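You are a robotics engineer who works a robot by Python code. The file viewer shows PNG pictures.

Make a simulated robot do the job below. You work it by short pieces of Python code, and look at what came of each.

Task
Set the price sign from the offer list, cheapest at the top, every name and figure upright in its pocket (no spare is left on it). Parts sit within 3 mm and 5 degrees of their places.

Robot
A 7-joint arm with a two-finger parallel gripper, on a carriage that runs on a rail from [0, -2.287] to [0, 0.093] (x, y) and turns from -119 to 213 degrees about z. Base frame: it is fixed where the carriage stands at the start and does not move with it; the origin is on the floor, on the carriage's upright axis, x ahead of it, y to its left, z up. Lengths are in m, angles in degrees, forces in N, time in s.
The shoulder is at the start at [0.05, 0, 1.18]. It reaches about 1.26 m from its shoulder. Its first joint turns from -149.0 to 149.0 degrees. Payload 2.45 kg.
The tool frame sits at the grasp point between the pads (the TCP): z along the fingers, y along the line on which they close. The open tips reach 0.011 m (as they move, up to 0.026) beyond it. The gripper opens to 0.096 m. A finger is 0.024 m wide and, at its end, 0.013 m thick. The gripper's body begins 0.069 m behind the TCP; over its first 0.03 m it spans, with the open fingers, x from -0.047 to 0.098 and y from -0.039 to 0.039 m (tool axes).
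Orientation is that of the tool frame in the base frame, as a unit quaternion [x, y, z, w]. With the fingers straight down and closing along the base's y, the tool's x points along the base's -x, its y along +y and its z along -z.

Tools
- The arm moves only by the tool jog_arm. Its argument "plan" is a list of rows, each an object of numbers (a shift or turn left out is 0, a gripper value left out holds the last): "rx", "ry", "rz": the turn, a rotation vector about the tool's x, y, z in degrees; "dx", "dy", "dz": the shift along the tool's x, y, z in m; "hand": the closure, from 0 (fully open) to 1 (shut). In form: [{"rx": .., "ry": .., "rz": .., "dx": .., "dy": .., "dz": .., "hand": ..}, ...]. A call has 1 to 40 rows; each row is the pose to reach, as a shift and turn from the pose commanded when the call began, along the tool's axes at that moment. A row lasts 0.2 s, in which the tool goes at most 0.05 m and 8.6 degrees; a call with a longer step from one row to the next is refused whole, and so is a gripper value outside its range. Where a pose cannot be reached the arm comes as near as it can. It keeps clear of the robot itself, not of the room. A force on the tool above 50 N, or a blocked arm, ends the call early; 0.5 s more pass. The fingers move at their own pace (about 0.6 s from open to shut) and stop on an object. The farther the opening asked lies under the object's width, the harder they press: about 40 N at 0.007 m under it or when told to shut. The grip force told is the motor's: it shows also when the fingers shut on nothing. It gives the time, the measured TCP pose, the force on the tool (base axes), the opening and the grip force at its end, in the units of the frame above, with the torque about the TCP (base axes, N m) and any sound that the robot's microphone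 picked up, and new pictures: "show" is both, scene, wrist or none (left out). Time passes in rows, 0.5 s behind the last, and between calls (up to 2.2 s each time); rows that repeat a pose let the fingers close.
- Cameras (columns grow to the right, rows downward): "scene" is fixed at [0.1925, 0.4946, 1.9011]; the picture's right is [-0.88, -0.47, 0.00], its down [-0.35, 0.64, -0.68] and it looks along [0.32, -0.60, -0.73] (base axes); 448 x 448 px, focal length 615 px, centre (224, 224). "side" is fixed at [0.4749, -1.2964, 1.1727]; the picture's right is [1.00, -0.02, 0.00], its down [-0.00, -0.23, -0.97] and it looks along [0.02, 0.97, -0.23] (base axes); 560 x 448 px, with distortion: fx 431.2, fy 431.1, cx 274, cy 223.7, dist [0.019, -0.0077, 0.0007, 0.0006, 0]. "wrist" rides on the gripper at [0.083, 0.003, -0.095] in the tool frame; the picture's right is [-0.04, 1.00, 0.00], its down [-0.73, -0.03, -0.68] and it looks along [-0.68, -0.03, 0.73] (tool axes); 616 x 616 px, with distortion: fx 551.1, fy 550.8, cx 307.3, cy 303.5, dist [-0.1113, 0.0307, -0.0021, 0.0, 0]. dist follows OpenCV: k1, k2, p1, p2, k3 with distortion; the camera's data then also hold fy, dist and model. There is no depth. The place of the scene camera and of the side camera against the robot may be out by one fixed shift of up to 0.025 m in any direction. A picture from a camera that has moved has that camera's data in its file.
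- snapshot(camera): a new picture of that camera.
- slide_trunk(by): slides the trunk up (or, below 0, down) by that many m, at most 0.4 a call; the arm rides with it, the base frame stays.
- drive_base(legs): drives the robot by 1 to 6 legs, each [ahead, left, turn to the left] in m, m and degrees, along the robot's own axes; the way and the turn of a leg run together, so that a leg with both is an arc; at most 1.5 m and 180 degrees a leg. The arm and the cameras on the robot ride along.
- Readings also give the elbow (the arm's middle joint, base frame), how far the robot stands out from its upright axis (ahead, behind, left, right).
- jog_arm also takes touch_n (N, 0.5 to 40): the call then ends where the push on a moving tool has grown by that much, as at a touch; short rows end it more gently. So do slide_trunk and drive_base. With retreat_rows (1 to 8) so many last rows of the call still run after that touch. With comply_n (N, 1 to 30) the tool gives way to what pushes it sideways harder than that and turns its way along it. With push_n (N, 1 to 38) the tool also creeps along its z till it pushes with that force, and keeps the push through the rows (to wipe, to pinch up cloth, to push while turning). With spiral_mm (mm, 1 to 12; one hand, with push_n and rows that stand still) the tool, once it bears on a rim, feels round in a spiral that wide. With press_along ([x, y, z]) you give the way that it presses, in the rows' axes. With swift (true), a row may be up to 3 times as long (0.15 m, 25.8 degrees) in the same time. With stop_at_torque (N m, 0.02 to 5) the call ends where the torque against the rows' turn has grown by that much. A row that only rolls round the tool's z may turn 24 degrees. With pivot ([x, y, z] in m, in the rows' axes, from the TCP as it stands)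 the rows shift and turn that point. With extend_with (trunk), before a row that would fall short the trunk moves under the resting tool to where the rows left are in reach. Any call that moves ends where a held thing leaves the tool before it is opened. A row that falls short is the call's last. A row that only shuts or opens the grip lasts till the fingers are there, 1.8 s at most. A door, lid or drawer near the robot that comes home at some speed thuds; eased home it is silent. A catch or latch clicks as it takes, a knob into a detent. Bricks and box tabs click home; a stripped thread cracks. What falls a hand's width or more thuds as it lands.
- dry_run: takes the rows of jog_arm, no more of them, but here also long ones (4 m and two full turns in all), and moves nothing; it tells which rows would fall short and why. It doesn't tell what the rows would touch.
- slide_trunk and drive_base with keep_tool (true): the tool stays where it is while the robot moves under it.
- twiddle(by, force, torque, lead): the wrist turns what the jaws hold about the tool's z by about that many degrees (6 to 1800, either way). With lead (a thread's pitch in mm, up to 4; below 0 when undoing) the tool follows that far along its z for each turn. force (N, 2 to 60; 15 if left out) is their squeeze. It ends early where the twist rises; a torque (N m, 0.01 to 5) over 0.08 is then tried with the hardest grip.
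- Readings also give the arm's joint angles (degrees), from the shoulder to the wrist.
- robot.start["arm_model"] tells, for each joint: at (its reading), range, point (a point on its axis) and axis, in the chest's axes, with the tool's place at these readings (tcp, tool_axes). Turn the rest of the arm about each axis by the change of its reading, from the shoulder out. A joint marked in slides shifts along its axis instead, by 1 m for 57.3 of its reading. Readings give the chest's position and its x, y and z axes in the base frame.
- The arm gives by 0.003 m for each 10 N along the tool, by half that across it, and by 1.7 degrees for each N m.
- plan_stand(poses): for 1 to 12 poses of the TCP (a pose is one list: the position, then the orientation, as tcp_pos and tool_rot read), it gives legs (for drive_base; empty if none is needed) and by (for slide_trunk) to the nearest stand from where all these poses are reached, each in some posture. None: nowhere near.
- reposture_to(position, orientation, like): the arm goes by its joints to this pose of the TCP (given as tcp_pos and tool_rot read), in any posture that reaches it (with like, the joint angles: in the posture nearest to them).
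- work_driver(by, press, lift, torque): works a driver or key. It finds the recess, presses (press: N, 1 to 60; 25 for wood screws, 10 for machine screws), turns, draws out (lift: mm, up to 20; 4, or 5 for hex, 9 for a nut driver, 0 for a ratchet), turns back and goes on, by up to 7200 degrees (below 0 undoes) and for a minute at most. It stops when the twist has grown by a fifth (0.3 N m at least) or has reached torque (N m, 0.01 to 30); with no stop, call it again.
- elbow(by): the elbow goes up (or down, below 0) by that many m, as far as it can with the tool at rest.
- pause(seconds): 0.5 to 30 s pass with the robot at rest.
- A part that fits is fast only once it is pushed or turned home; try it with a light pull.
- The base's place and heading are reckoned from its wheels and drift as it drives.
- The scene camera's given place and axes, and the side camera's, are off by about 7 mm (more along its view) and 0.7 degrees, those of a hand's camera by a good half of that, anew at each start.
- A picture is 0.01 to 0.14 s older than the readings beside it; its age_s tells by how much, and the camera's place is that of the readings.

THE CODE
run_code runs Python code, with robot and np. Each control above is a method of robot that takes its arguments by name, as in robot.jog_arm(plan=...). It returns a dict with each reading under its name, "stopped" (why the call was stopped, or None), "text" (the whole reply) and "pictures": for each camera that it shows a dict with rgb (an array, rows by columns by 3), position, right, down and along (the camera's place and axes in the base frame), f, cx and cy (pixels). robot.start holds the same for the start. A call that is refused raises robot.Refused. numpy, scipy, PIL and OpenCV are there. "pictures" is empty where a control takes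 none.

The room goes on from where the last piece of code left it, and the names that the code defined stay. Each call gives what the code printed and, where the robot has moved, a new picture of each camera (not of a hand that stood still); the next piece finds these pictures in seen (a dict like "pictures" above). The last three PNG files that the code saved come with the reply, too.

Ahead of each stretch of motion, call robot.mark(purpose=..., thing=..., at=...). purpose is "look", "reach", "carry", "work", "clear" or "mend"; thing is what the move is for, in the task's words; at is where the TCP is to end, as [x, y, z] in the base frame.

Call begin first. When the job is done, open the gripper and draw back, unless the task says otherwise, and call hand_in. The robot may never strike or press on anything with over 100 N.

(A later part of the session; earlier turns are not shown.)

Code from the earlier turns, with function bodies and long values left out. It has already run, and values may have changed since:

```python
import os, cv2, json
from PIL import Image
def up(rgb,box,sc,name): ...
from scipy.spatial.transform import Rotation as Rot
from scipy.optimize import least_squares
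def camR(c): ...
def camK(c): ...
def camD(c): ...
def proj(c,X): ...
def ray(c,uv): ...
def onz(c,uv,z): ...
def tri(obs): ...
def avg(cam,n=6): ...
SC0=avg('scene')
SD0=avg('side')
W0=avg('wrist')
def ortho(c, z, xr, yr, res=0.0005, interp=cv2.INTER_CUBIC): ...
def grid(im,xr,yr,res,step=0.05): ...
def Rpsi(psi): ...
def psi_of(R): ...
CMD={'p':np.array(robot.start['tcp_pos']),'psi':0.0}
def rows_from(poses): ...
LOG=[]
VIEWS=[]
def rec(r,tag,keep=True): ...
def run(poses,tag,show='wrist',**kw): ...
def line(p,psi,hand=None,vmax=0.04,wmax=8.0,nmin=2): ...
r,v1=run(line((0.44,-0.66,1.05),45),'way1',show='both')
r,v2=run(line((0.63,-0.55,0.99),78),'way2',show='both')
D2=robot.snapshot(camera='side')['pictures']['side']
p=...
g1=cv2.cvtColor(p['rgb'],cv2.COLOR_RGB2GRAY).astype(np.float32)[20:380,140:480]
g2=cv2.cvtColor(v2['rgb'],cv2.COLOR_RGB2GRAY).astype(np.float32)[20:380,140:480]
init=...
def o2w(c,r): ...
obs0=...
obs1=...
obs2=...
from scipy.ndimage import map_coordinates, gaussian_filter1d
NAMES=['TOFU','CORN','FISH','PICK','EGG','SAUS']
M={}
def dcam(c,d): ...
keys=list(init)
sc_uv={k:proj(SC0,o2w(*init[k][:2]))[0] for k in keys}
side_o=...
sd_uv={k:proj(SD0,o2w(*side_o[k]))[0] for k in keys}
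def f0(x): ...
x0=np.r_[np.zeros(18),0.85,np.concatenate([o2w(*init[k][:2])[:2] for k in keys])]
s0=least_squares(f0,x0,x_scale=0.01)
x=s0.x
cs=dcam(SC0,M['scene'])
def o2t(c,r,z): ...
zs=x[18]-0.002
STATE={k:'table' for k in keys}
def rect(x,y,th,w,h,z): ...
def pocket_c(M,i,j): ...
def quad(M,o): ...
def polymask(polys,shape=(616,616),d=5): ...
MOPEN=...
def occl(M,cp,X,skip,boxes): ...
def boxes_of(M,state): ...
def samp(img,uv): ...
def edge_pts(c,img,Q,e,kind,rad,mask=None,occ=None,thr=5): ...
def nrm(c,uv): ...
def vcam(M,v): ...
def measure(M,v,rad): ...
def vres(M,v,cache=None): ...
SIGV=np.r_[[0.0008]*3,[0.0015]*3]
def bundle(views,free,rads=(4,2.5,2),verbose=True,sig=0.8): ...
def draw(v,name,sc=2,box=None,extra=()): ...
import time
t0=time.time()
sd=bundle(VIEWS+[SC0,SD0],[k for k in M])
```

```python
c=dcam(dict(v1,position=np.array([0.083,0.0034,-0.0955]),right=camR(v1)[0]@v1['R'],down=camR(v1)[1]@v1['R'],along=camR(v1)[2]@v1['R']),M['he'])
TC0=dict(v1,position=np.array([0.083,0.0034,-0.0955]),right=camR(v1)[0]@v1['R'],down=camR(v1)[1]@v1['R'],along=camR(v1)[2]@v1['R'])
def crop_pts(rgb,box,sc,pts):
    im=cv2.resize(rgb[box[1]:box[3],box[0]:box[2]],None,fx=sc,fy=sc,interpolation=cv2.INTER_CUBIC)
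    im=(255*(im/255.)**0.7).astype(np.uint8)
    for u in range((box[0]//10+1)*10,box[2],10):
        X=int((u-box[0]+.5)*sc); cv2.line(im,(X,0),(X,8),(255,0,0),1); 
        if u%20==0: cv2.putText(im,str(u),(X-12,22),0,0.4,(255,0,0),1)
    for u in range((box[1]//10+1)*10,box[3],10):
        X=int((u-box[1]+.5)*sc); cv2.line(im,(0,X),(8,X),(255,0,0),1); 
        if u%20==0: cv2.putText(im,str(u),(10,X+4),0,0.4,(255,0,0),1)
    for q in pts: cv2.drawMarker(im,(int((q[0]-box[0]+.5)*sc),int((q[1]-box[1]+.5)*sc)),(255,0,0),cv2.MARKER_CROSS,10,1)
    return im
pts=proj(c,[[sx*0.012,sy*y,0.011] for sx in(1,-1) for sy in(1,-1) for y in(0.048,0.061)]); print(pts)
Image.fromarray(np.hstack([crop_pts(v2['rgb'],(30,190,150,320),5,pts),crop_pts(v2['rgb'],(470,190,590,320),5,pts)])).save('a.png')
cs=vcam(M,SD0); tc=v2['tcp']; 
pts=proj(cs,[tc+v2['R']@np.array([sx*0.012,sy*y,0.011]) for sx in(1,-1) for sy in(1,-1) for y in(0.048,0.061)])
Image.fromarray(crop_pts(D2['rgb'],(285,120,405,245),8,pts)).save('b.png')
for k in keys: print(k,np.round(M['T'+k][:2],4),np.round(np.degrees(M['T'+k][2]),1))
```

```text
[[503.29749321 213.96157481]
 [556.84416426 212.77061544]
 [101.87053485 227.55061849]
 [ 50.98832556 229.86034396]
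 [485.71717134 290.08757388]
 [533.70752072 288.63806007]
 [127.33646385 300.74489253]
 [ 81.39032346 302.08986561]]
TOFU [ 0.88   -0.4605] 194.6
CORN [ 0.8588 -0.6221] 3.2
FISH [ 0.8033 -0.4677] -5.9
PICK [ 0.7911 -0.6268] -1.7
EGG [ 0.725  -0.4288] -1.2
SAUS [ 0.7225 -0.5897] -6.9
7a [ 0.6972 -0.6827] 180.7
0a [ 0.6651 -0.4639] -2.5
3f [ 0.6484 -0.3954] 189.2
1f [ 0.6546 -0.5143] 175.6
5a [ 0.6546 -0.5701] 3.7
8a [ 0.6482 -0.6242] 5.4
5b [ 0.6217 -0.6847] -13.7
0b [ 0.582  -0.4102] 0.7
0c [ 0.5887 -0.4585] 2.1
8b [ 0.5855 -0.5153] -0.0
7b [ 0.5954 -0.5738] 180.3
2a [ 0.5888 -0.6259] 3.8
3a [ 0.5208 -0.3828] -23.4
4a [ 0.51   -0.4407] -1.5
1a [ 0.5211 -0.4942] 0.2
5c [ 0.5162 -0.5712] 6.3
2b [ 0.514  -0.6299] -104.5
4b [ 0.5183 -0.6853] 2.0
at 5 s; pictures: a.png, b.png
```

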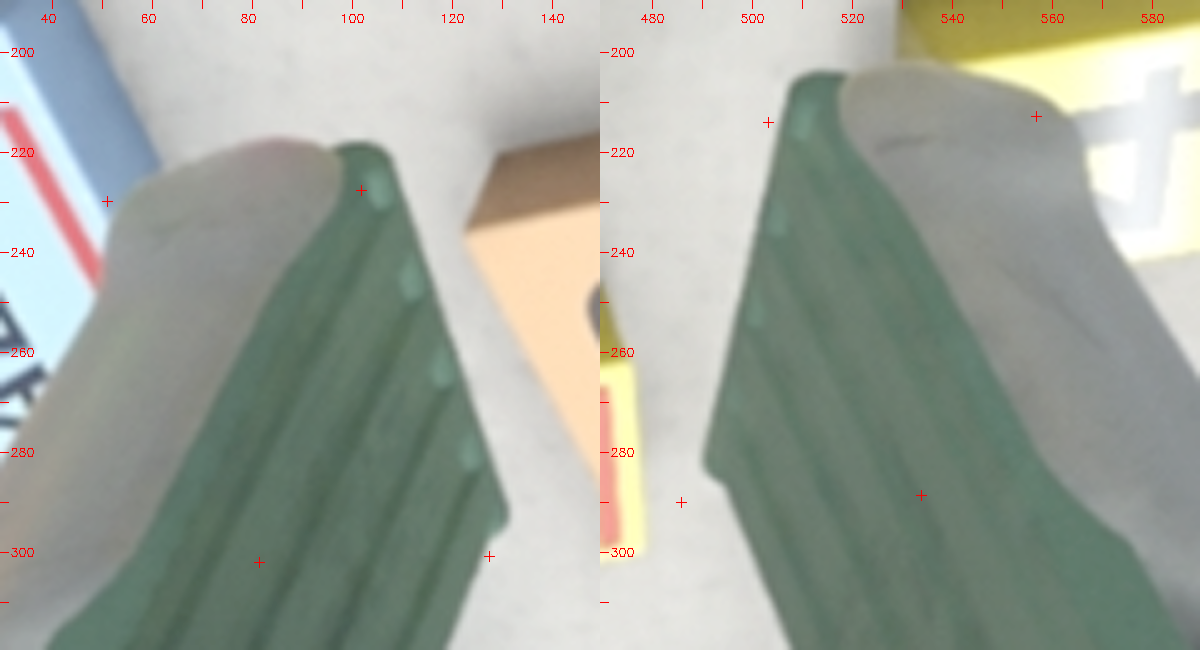

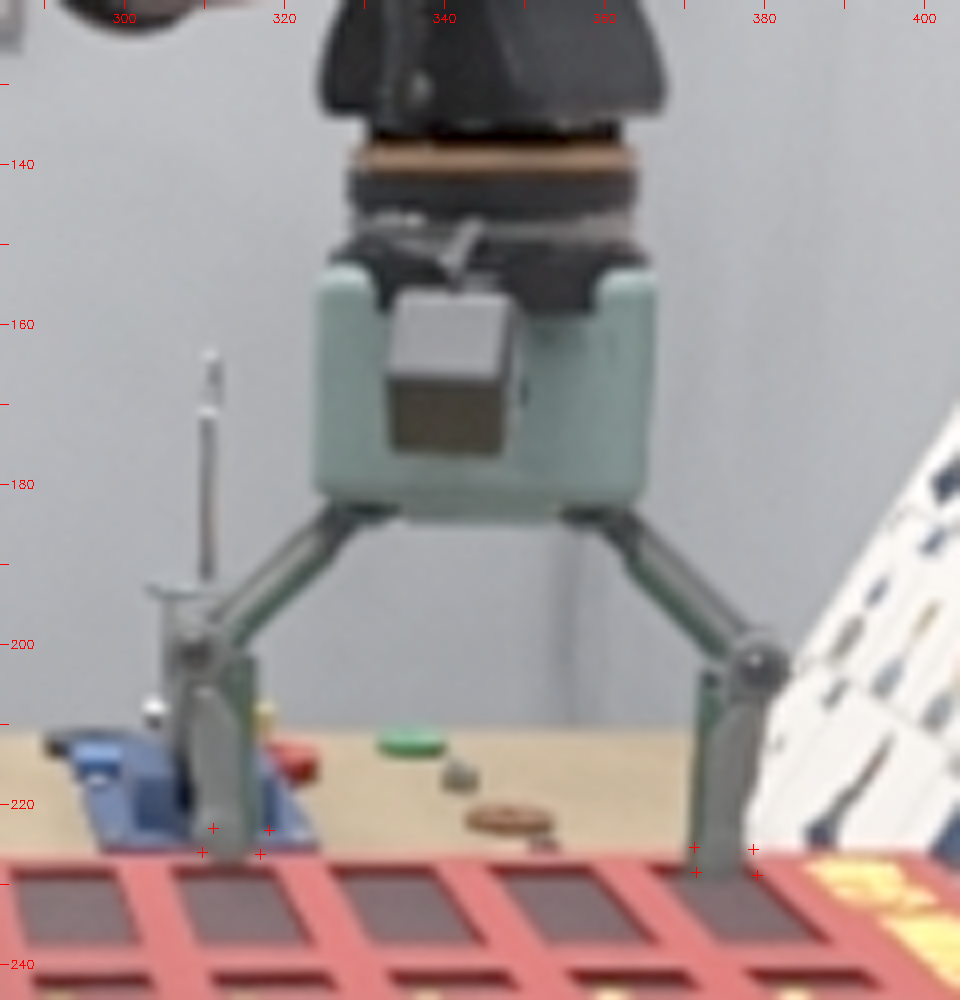

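```python
TIP3=np.array([[.012,.048,.011],[.012,-.048,.011],[-.012,.048,.011],[-.012,-.048,.011]]); TIP2=np.array([(507.5,204),(106.5,217.7),(490,283),(131.7,293.5)])
def bundle(views,free,rads=(4,2.5,2),verbose=True,sig=0.8,remeasure=True):
    for rad in rads:
        if remeasure:
            for v in views: measure(M,v,rad if v['kind']=='wrist' else min(rad,1.5))
        sz=[len(M[k]) for k in free]; x0=np.concatenate([M[k] for k in free]); ix=np.r_[0,np.cumsum(sz)]
        def un(x):
            m=dict(M)
            for i,k in enumerate(free): m[k]=x[ix[i]:ix[i+1]]
            return m
        def f(x):
            m=un(x); ca={}; r=np.concatenate([vres(m,v,ca) for v in views if v['meas']])
            q=0.5 if rad<5 else 2.0
            r=np.sign(r)*q*np.sqrt(np.log1p((r/q)**2))/sig; pr=[]
            for k in free:
                if k=='he': pr+= [m[k]/np.r_[[.004]*3,[.008]*3],(proj(dcam(TC0,m[k]),TIP3)-TIP2).ravel()/2.0]
                elif k in('scene','side'): pr.append(m[k]/np.r_[[.015]*3,[.012]*3])
                elif k[0]=='V': pr.append(m[k]/SIGV)
                elif k[0]=='T': pr.append((m[k]-M[k])/np.array([.003,.003,.08]))
                elif k=='sg': pr+=[(m[k][:4]-[.103,-.052,-.096,.060])/[.001,.0002,.0002,.00003],(m[k]-M[k])/0.01]
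                else: pr.append((m[k]-M[k])/0.01)
            return np.concatenate([r]+pr)
        s=least_squares(f,x0,x_scale=0.001,max_nfev=15); M.update({k:np.array(a) for k,a in un(s.x).items()})
    if verbose:
        for v in views:
            r=vres(M,v); print(' fit',v['tag'],len(r),'med',np.round(np.median(np.abs(r)),2),np.round(M.get('V'+v['tag'],np.zeros(1))*1e3,1))
    cov=np.linalg.pinv(s.jac.T@s.jac); sd=np.sqrt(np.diag(cov)); return {k:sd[ix[i]:ix[i+1]] for i,k in enumerate(free)}
sd=bundle(VIEWS+[SC0,SD0],[k for k in M],rads=(2,2))
for k in ['he','scene','side','zt','dims','sign','sg','TEGG']: print(k,np.round(M[k]*1e3,1),np.round(sd[k]*1e3,1))
print(proj(dcam(TC0,M['he']),TIP3)-TIP2)
def toolpose(v):
    c=vcam(M,v); t=dcam(TC0,M['he']); R=camR(c).T@camR(t); return c['position']-R@t['position'],R
def report(v):
    p,R=toolpose(v); print(' vis',v['tag'],np.round(p,4),'vis-cmd',np.round((p-v['cmd'])*1e3,2),'vis-read',np.round((p-v['tcp'])*1e3,2),'rot',np.round(Rot.from_matrix(R@Rpsi(v['cpsi']).T).as_rotvec(degrees=True),2))
for v in VIEWS: report(v)
T=M['TEGG']
robot.mark(purpose='reach',thing='TEA EGG name tile',at=[float(T[0]),float(T[1]),float(M['zt'][0]+0.016)])
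r,v3=run(line((T[0],T[1]-0.001,M['zt'][0]+0.046),90+np.degrees(T[2]),hand=0.48),'EGG_hov',show='both')
```

```text
fit start 814 med 0.17 [ 0.2 -0.2 -0.3  0.4  0.9  0.1]
 fit way1 1793 med 0.09 [ 0.1 -0.1 -1.3 -0.1 -0.4 -1.1]
 fit way2 1407 med 0.11 [-0.2 -0.7  0.6  0.1 -0.3  0.7]
 fit scene 2112 med 0.1 [0.]
 fit side 1452 med 0.21 [0.]
he [-0.1  1.6 -3.7 -1.4  0.6 -3. ] [0.3 0.3 0.6 1.  1.5 1.5]
scene [-2.3 -1.3 18.   6.3  5.2 -6.9] [2.5 1.6 1.3 1.  1.6 1.4]
side [16.3  9.8 -6.6 -2.1 -4.   0.8] [1.6 1.  1.  0.9 2.  0.8]
zt [853.4] [0.8]
dims [ 29.9 119.9  39.9  14.8] [0.1 0.2 0.1 0.1]
sign [ 686.9 -202.5    5.7  851.8] [0.8 0.6 1.8 0.8]
sg [102.8 -52.  -95.9  60.   30.7 120.6  41.1   5.1] [0.2 0.1 0.1 0.  0.1 0.4 0.1 0.1]
TEGG [ 726.6 -427.5  -19.3] [0.5 0.6 2.5]
[[-0.46997091  1.93889365]
 [ 0.96368388  1.00270877]
 [-1.0077632  -0.51899989]
 [ 0.28418448 -0.91216561]]
 vis start [ 0.1825 -0.724   1.112 ] vis-cmd [-0.67  0.29  0.11] vis-read [-0.67  0.29  0.11] rot [-0.08 -0.01 -0.01]
 vis way1 [ 0.4399 -0.6588  1.0495] vis-cmd [-0.05  1.19 -0.54] vis-read [-0.55 -0.71  0.46] rot [ 0.08  0.26 -0.05]
 vis way2 [ 0.628  -0.5467  0.9905] vis-cmd [-2.01  3.32  0.54] vis-read [-0.61  0.62  0.94] rot [-0.06 -0.05  0.04]
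EGG_hov t 6.5 tcp [0.7261, -0.4259, 0.8983] err mm [-0.5  2.6 -1.1] rot [-0.08 -0.08 -0.19] F [0.6, 0.7, -0.1] open 0.0504 g 0.1 stop None {}
at 7 s; pictures: scene, wrist, side
```

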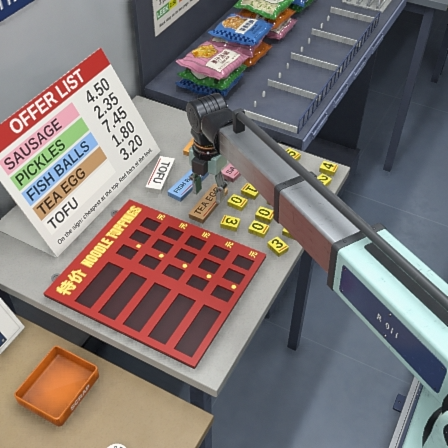

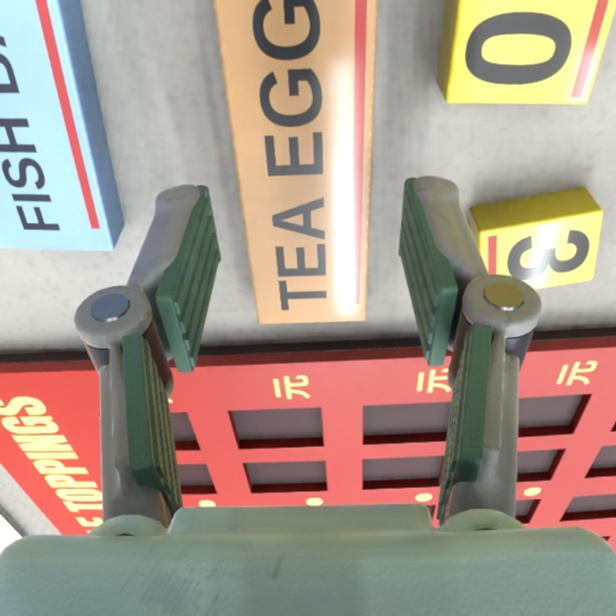

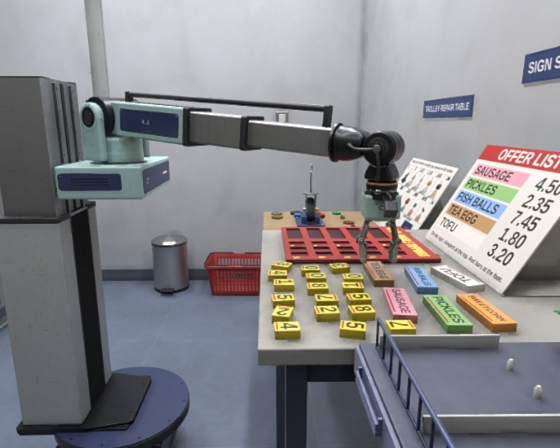

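```python
BODY=[(0,545),(48,530),(100,530),(105,515),(172,512),(178,504),(430,502),(440,515),(520,510),(525,524),(590,526),(616,540),(616,616),(0,616)]
LF=np.array([(155,195),(165,185),(208,183),(222,260),(192,372),(175,372),(172,400),(183,510),(183,530),(102,530),(98,370),(74,330),(76,300),(100,285),(125,283),(155,215)])
RF=np.array([(404,178),(445,175),(460,187),(463,212),(490,272),(525,278),(543,305),(520,365),(518,530),(437,530),(450,400),(448,365),(427,368),(398,252)])
def gmask(op):
    d=(0.0504-op)/2*551/0.135
    return polymask([BODY,LF+[d,0],RF-[d,0],LF+[d*1.3,0],RF-[d*1.3,0],LF[5:11],RF[6:10]],d=4)
def prep(v):
    v.update(kind='wrist',mask=gmask(v['open']),state=dict(STATE)); M['V'+v['tag']]=np.zeros(6)
prep(v3); bundle([v3],['V'+v3['tag']],rads=(7,4,2))
sd=bundle(VIEWS+[SC0,SD0],[k for k in M],rads=(2,))
for k in ['he','zt','dims','sign','sg','TEGG']: print(k,np.round(M[k]*1e3,1),np.round(sd[k]*1e3,1))
for v in VIEWS: report(v)
draw(v3,'a.png')
t=dcam(TC0,M['he'])
def ony(c,uv,y):
    d=ray(c,uv)[0]; return c['position']+d*(y-c['position'][1])/d[1]
for uv,y in [((207.5,185),-.0252),((405,178),.0252),((220.5,259),-.0252),((399,252),.0252)]: print(np.round(ony(t,uv,y),4))
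pts=proj(t,[[sx*0.012,sy*y,0.023] for sx in(1,-1) for sy in(1,-1) for y in(0.0252,0.0382)])
Image.fromarray(np.hstack([crop_pts(v3['rgb'],(130,160,250,290),5,pts),crop_pts(v3['rgb'],(370,160,490,290),5,pts)])).save('b.png')
for l in LOG: print(l[0],l[3]['joint angles'],l[3]['chest position'])
```

```text
fit EGG_hov 507 med 0.22 [0.8 0.  0.  0.1 1.4 0.8]
 fit start 814 med 0.17 [ 0.3 -0.1 -0.2  0.4  0.6 -0.1]
 fit way1 1793 med 0.1 [ 0.  -0.1 -1.1 -0.3 -0.8 -1.2]
 fit way2 1407 med 0.1 [-0.5 -0.7  0.7 -0.2 -0.8  0.5]
 fit EGG_hov 507 med 0.14 [ 0.3  0.2 -0.   0.5  1.1  0.6]
 fit scene 2112 med 0.11 [0.]
 fit side 1453 med 0.22 [0.]
he [-0.1  1.6 -3.5 -1.4  1.1 -2.7] [0.3 0.3 0.6 0.9 1.3 1.4]
zt [853.2] [0.7]
dims [ 29.9 119.9  39.8  14.8] [0.  0.1 0.  0.1]
sign [ 687.3 -202.1    5.7  851.7] [0.7 0.5 1.7 0.7]
sg [102.9 -52.  -96.   60.   30.8 120.7  41.2   5.2] [0.2 0.1 0.1 0.  0.1 0.4 0.1 0.1]
TEGG [ 727.  -427.3  -19.5] [0.4 0.5 2.2]
 vis start [ 0.1827 -0.7239  1.112 ] vis-cmd [-0.53  0.35  0.08] vis-read [-0.53  0.35  0.08] rot [-0.09 -0.01 -0.01]
 vis way1 [ 0.4402 -0.6588  1.0494] vis-cmd [ 0.16  1.21 -0.57] vis-read [-0.34 -0.69  0.43] rot [ 0.08  0.23 -0.06]
 vis way2 [ 0.6283 -0.5467  0.9905] vis-cmd [-1.67  3.32  0.49] vis-read [-0.27  0.62  0.89] rot [-0.05 -0.08  0.03]
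 vis EGG_hov [ 0.7261 -0.4263  0.8986] vis-cmd [-0.57  2.19 -0.78] vis-read [-0.05 -0.38  0.29] rot [-0.12 -0.09 -0.16]
[ 0.012  -0.0252  0.0246]
[0.0127 0.0252 0.0237]
[-0.0119 -0.0252  0.0243]
[-0.0103  0.0252  0.023 ]
start [79.6, 101.4, 6.9, 9.8, 0.0, -101.4, -79.6] [0.0004, 0.0002, 1.1807]
way1 [59.3, 96.4, 7.6, 10.3, -0.2, -96.6, -104.2] [0.0003, 0.0002, 1.1807]
way2 [43.4, 91.9, 8.3, 10.9, 0.0, -91.8, -121.4] [0.0004, 0.0002, 1.1807]
EGG_hov [32.2, 85.4, 8.6, 11.0, 0.0, -85.2, -120.9] [0.0004, 0.0003, 1.1807]
at 7 s; pictures: a.png, b.png
```

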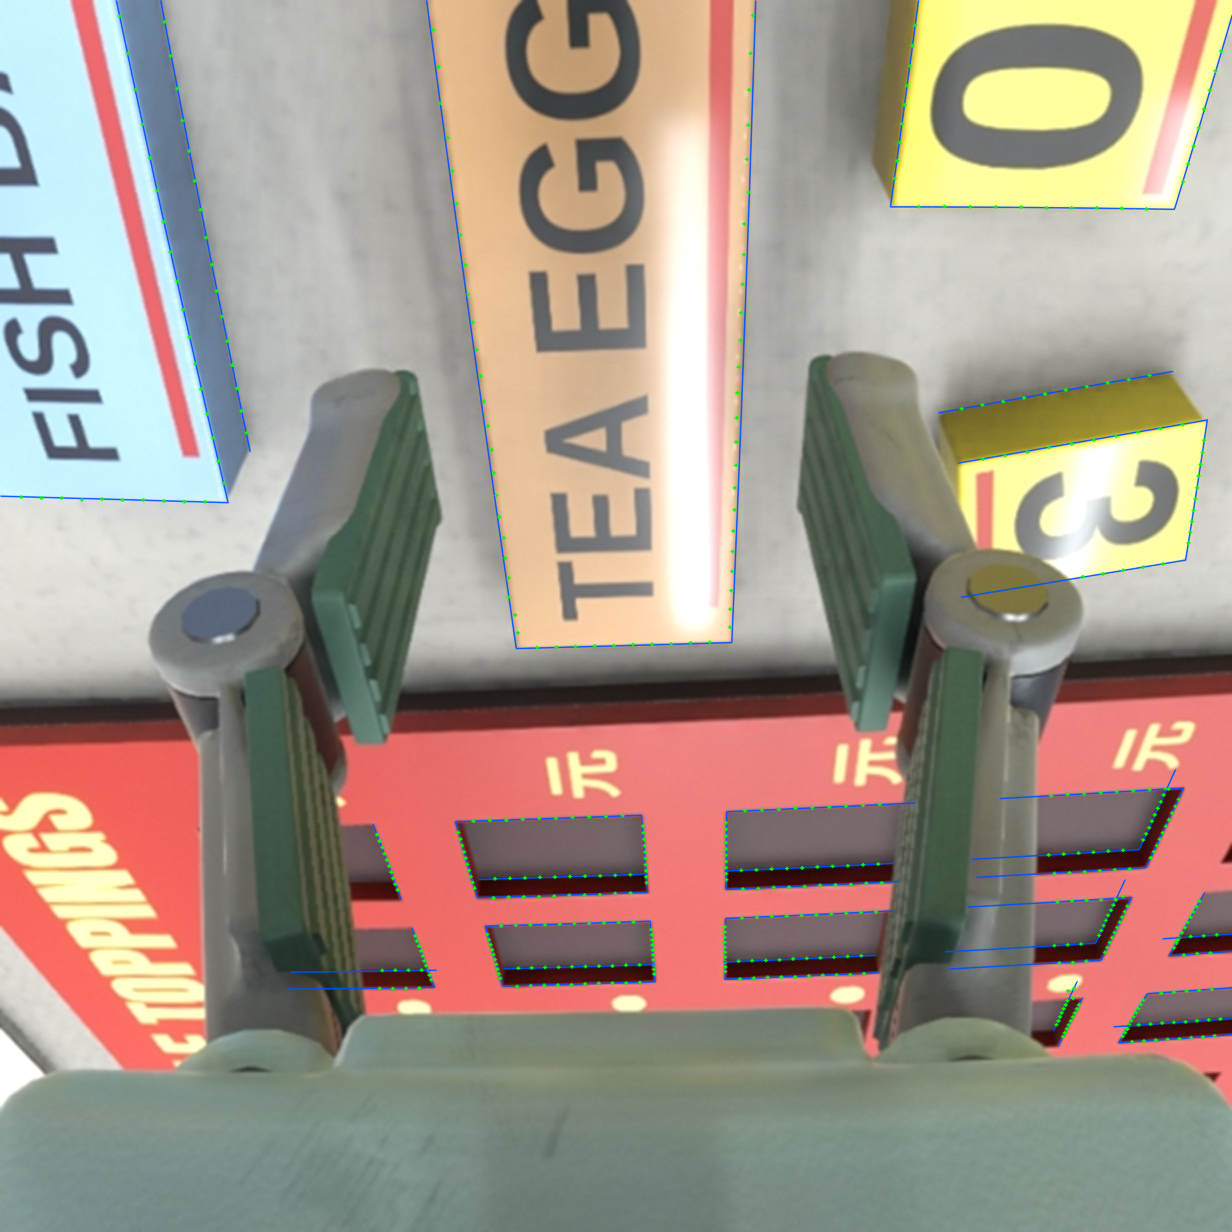

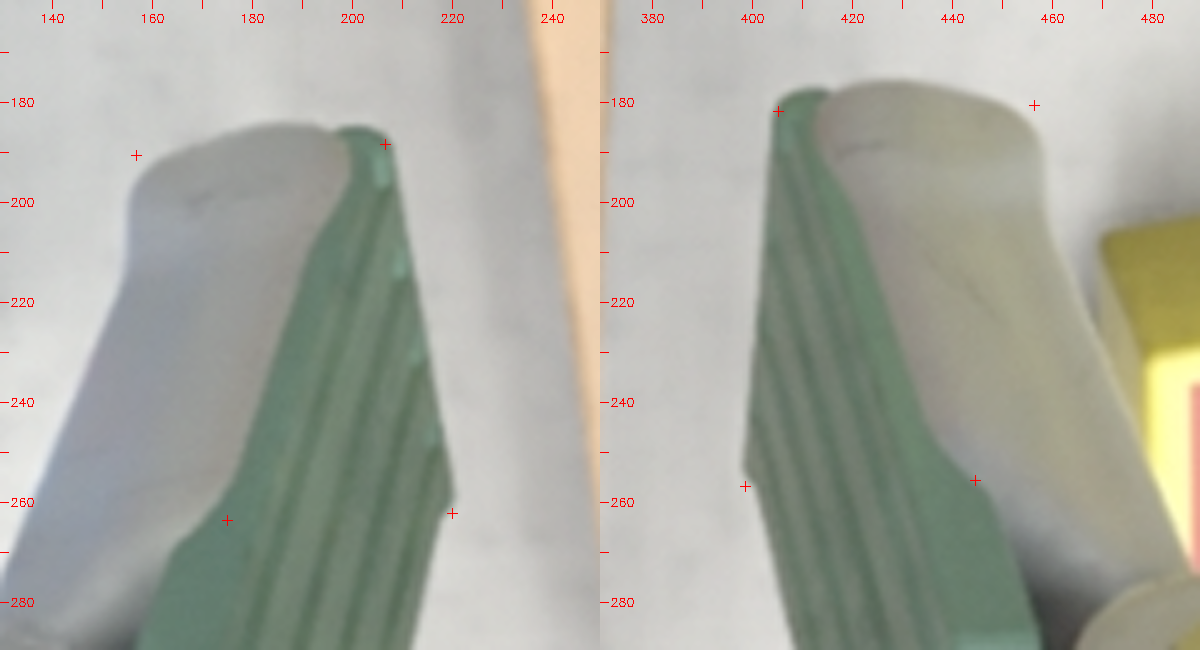

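```python
def rel_target(v,p,psi):
    # command that brings the true (seen) tool pose of view v to p, psi
    pv,Rv=toolpose(v); return CMD['p']+np.array(p)-pv, CMD['psi']+((psi-psi_of(Rv)+180)%360-180)
GZ=0.0175; HG=0.635
T=M['TEGG']; p,psi=rel_target(v3,(T[0],T[1],M['zt'][0]+GZ),90+np.degrees(T[2]))
poses=[(p+[0,0,0.017],psi,None),(p+[0,0,0.005],psi,None),(p,psi,None),(p,psi,HG)]
r,v4=run(poses,'EGG_grip',show='both')
prep(v4); v4['state']['EGG']='hand'; bundle([v4],['V'+v4['tag']],rads=(7,4,2)); report(v4)
draw(v4,'a.png',extra=[(quad(M,('top','EGG')),(255,0,255))])
print(r['text'])
```

```text
EGG_grip t 8.3 tcp [0.7282, -0.4277, 0.8715] err mm [0.6 1.8 0.1] rot [-0.   -0.16  0.15] F [0.8, 0.5, -0.7] open 0.0397 g 23.2 stop None {}
 fit EGG_grip 260 med 0.19 [-0.6  0.2 -0.1  1.5 -1.2  0.7]
 vis EGG_grip [ 0.7278 -0.4268  0.8719] vis-cmd [0.2  2.69 0.45] vis-read [-0.41  0.9   0.4 ] rot [-0.01 -0.12  0.21]
time: 8.3
tcp_pos: [0.7282, -0.4277, 0.8715]
tool_rot: [-0.702, 0.712, -0.001, 0.001]
wrist_force: [0.8, 0.5, -0.7]
wrist_torque: [0.03, 0.01, 0.01]
opening: 0.0397
gripper_force: 23.2
joint angles: [32.2, 83.5, 8.7, 11.2, 0.0, -83.4, -121.4]
elbow: [0.6444, -0.3722, 1.0992]
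joints allow a turn about the tool's z of: [290.0, -50.0]
trunk travel left (down, up): [-0.685, 0.025]
robot x, y, heading: [0.001, -0.0024, -0.0]
stands out: [0.779, 0.267, 0.303, 2.497]
chest position: [0.0004, 0.0002, 1.1807]
chest axes: [[1.0, 0.0, 0.0], [0.0, 1.0, 0.0], [0.0, 0.0, 1.0]]
at 8 s; pictures: scene, wrist, side, a.png
```

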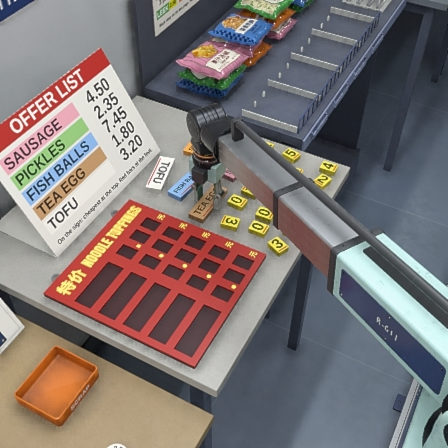

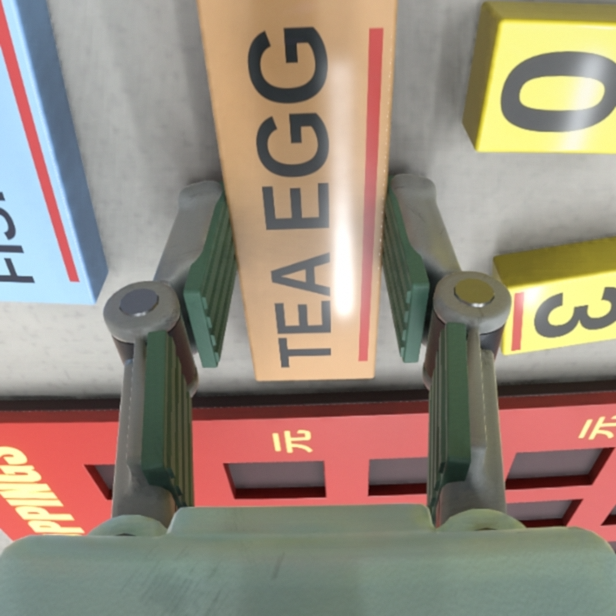

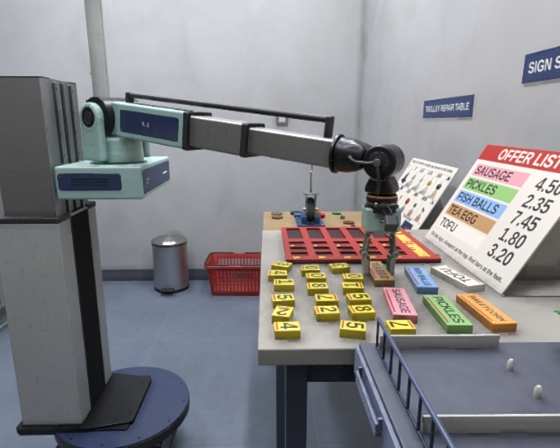

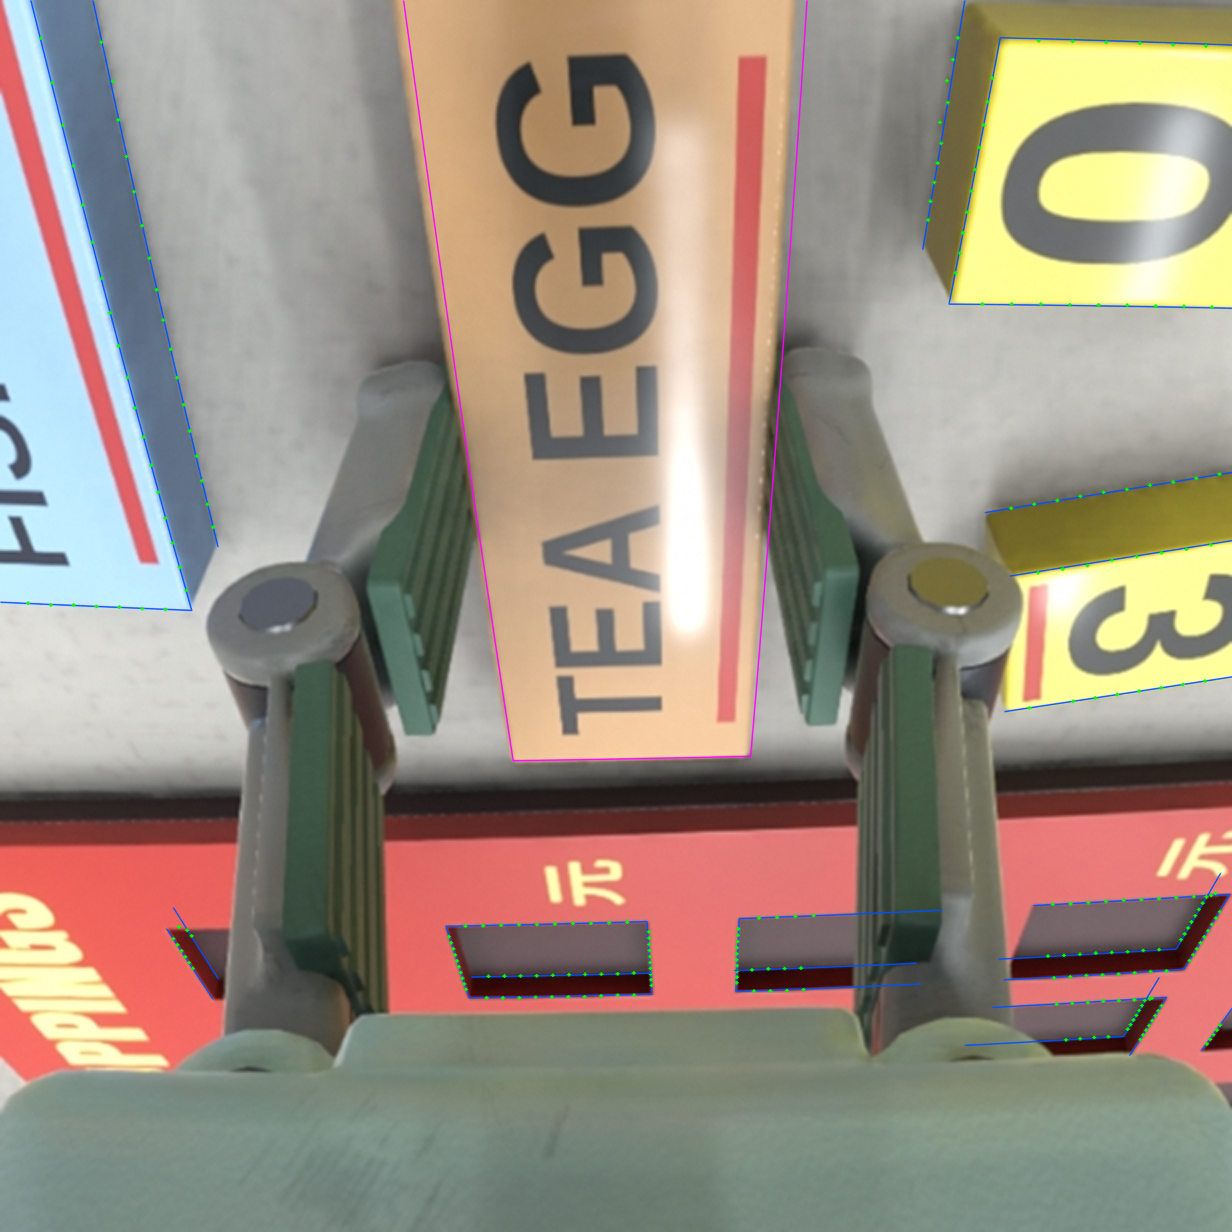

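```python
HELD={}
def inhand(v,k):
    # tile still flat on the table in view v: fit its pose, express it in the tool frame
    old=M['T'+k].copy(); v['state'][k]='table'; m0=v['mask']
    bundle([v],['T'+k],rads=(9,4,2),verbose=False)
    me=[m for m in v['meas'] if m[0][1]==k]
    p,R=toolpose(v); T=M['T'+k].copy(); M['T'+k]=old; v['state'][k]='hand'
    Q=rect(*T,M['dims'][1] if k in NAMES else M['dims'][0],M['dims'][2],M['zt'][0]); Qb=Q-[0,0,M['dims'][3]]
    HELD.clear(); HELD.update(k=k,top=(Q-p)@R,bot=(Qb-p)@R)
    t=dcam(TC0,M['he']); pts=np.vstack([HELD['top'],HELD['bot']]); pts=np.vstack([pts[i]+(pts[j]-pts[i])*s for i in range(8) for j in range(i) for s in(0,.25,.5,.75,1)])
    hull=cv2.convexHull(proj(t,pts).round().astype(np.int32))[:,0]; HELD['mask']=polymask([hull],d=4); v['mask']=m0|HELD['mask']
    HELD['ref']=held_edges(v); HELD['rgb']=v['rgb']; measure(M,v,2)
    print(' in hand',k,np.round(HELD['top'].mean(0)*1e3,2),'moved',np.round((T-old)[:2]*1e3,1),np.round(np.degrees(T-old)[2],2),'edges',[(m[0][0],m[1],len(m[2])) for m in me])
def held_edges(v,rad=5):
    t=dcam(TC0,M['he']); img=v['rgb'].astype(np.float32); out={}
    for e in range(4):
        uv=edge_pts(t,img,HELD['top'],e,'top',rad,None)
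        if len(uv)>=3:
            R=camR(t); n=np.cross(R@(HELD['top'][e]-t['position']),R@(HELD['top'][(e+1)%4]-t['position'])); n/=np.hypot(n[0],n[1]); d=nrm(t,uv)@n*551; h=len(d)//2
            out[e]=np.array([np.median(d[:h]),np.median(d[h:])])
    return out
def arc(p,psi,zc,hand=None,hand_from=0,vmax=0.043):
    # up, over and down in one flowing path
    p=np.array(p,float); p0=CMD['p'].copy(); a0=CMD['psi']; L=np.linalg.norm((p-p0)[:2]); A=abs(psi-a0); n=4
    while True:
        i=np.arange(n); w=np.minimum(1,np.minimum((i+0.25),(n-1-i+0.25))/2.25); w=w*w*(3-2*w)+0.01; w/=w.sum()
        if w.max()*L<=vmax and w.max()*A<=8.4: break
        n+=1
    s=np.r_[0,np.cumsum(w),1]; N=len(s); z=np.full(N,zc)
    for j,f in enumerate((0.2,0.6,0.9)): z[j]-=(1-f)*(zc-p0[2])
    for j,f in enumerate((0.0,0.22,0.6,0.9)): z[N-1-j]-=(1-f)*(zc-p[2])
    return [(np.r_[(p0+(p-p0)*t)[:2],zz],a0+(psi-a0)*t,hand if j>=hand_from else None) for j,(t,zz) in enumerate(zip(s,z))]
def place_pose(ij,psi_near,dz):
    # true tool pose (level hand) that puts the held tile's bottom dz over the pocket rim
    c=pocket_c(M,*ij); R=Rpsi(0); Q=HELD['bot']@R.T; u=(Q[0]+Q[1]-Q[2]-Q[3]); th=np.degrees(np.arctan2(u[1],u[0]))
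    psi=np.degrees(M['sign'][2])-th; psi=psi_near+((psi-psi_near+180)%360-180)
    return c+[0,0,dz]-Rpsi(psi)@HELD['bot'].mean(0),psi
def fitview(v,rads=(9,4,2)):
    prep(v)
    if HELD: v['mask']=v['mask']|HELD['mask']
    return bundle([v],['V'+v['tag']],rads=rads)
def tile_err(v,ij):
    p,R=toolpose(v); Q=HELD['bot']@R.T+p; u=(Q[0]+Q[1]-Q[2]-Q[3]); th=np.degrees(np.arctan2(u[1],u[0])-M['sign'][2])
    e=Q.mean(0)-pocket_c(M,*ij); he=held_edges(v)
    print(' tile-pocket mm',np.round(e*1e3,2),'deg',np.round(th,2),'corner z',np.round((Q[:,2]-M['sign'][3])*1e3,1),'slip px',{k:np.round(he[k]-HELD['ref'][k],1).tolist() for k in he if k in HELD['ref']})
    return e,th
inhand(v4,'EGG'); STATE['EGG']='hand'
OFF=np.array([-0.4,2.2,0])*1e-3
p,psi=place_pose((0,0),90,0.005); print(p,psi)
robot.mark(purpose='carry',thing='TEA EGG name tile',at=[float(a) for a in p-[0,0,0.010]])
ZC=M['zt'][0]+GZ+0.05
r,v5=run(arc(p-OFF,psi,ZC),'EGG_over',show='both')
sd=fitview(v5); report(v5); tile_err(v5,(0,0)); print(sd)
pp,RR=toolpose(v5); draw(v5,'a.png',extra=[(HELD['top']@RR.T+pp,(255,0,255))])
```

```text
in hand EGG [ 0.29 -0.11 18.73] moved [0.9 0.2] 0.16 edges [('top', 0, 16), ('top', 2, 15), ('top', 3, 10)]
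[ 0.80663862 -0.09832237  0.89022048] 90.53432171081741
EGG_over t 11.4 tcp [0.8049, -0.1006, 0.8912] err mm [-2.1 -0.1  1. ] rot [0.   0.   0.03] F [0.0, -0.1, 0.1] open 0.0397 g 23.1 stop None {}
 fit EGG_over 70 med 0.47 [ 0.4 -1.   1.6  0.6 -1.2  0.7]
 vis EGG_over [ 0.804  -0.1006  0.8907] vis-cmd [-3.05 -0.06  0.45] vis-read [-0.91  0.02 -0.53] rot [ 0.07 -0.05  0.07]
 tile-pocket mm [-2.62 -2.22  5.45] deg 0.07 corner z [5.5 5.3 5.4 5.6] slip px {0: [-0.1, -0.2], 2: [-0.4, -0.9], 3: [-0.0, 0.0]}
{'VEGG_over': array([0.0002367 , 0.00033064, 0.00048377, 0.00130198, 0.00124524,
       0.00127162])}
at 11 s; pictures: scene, wrist, side, a.png
```

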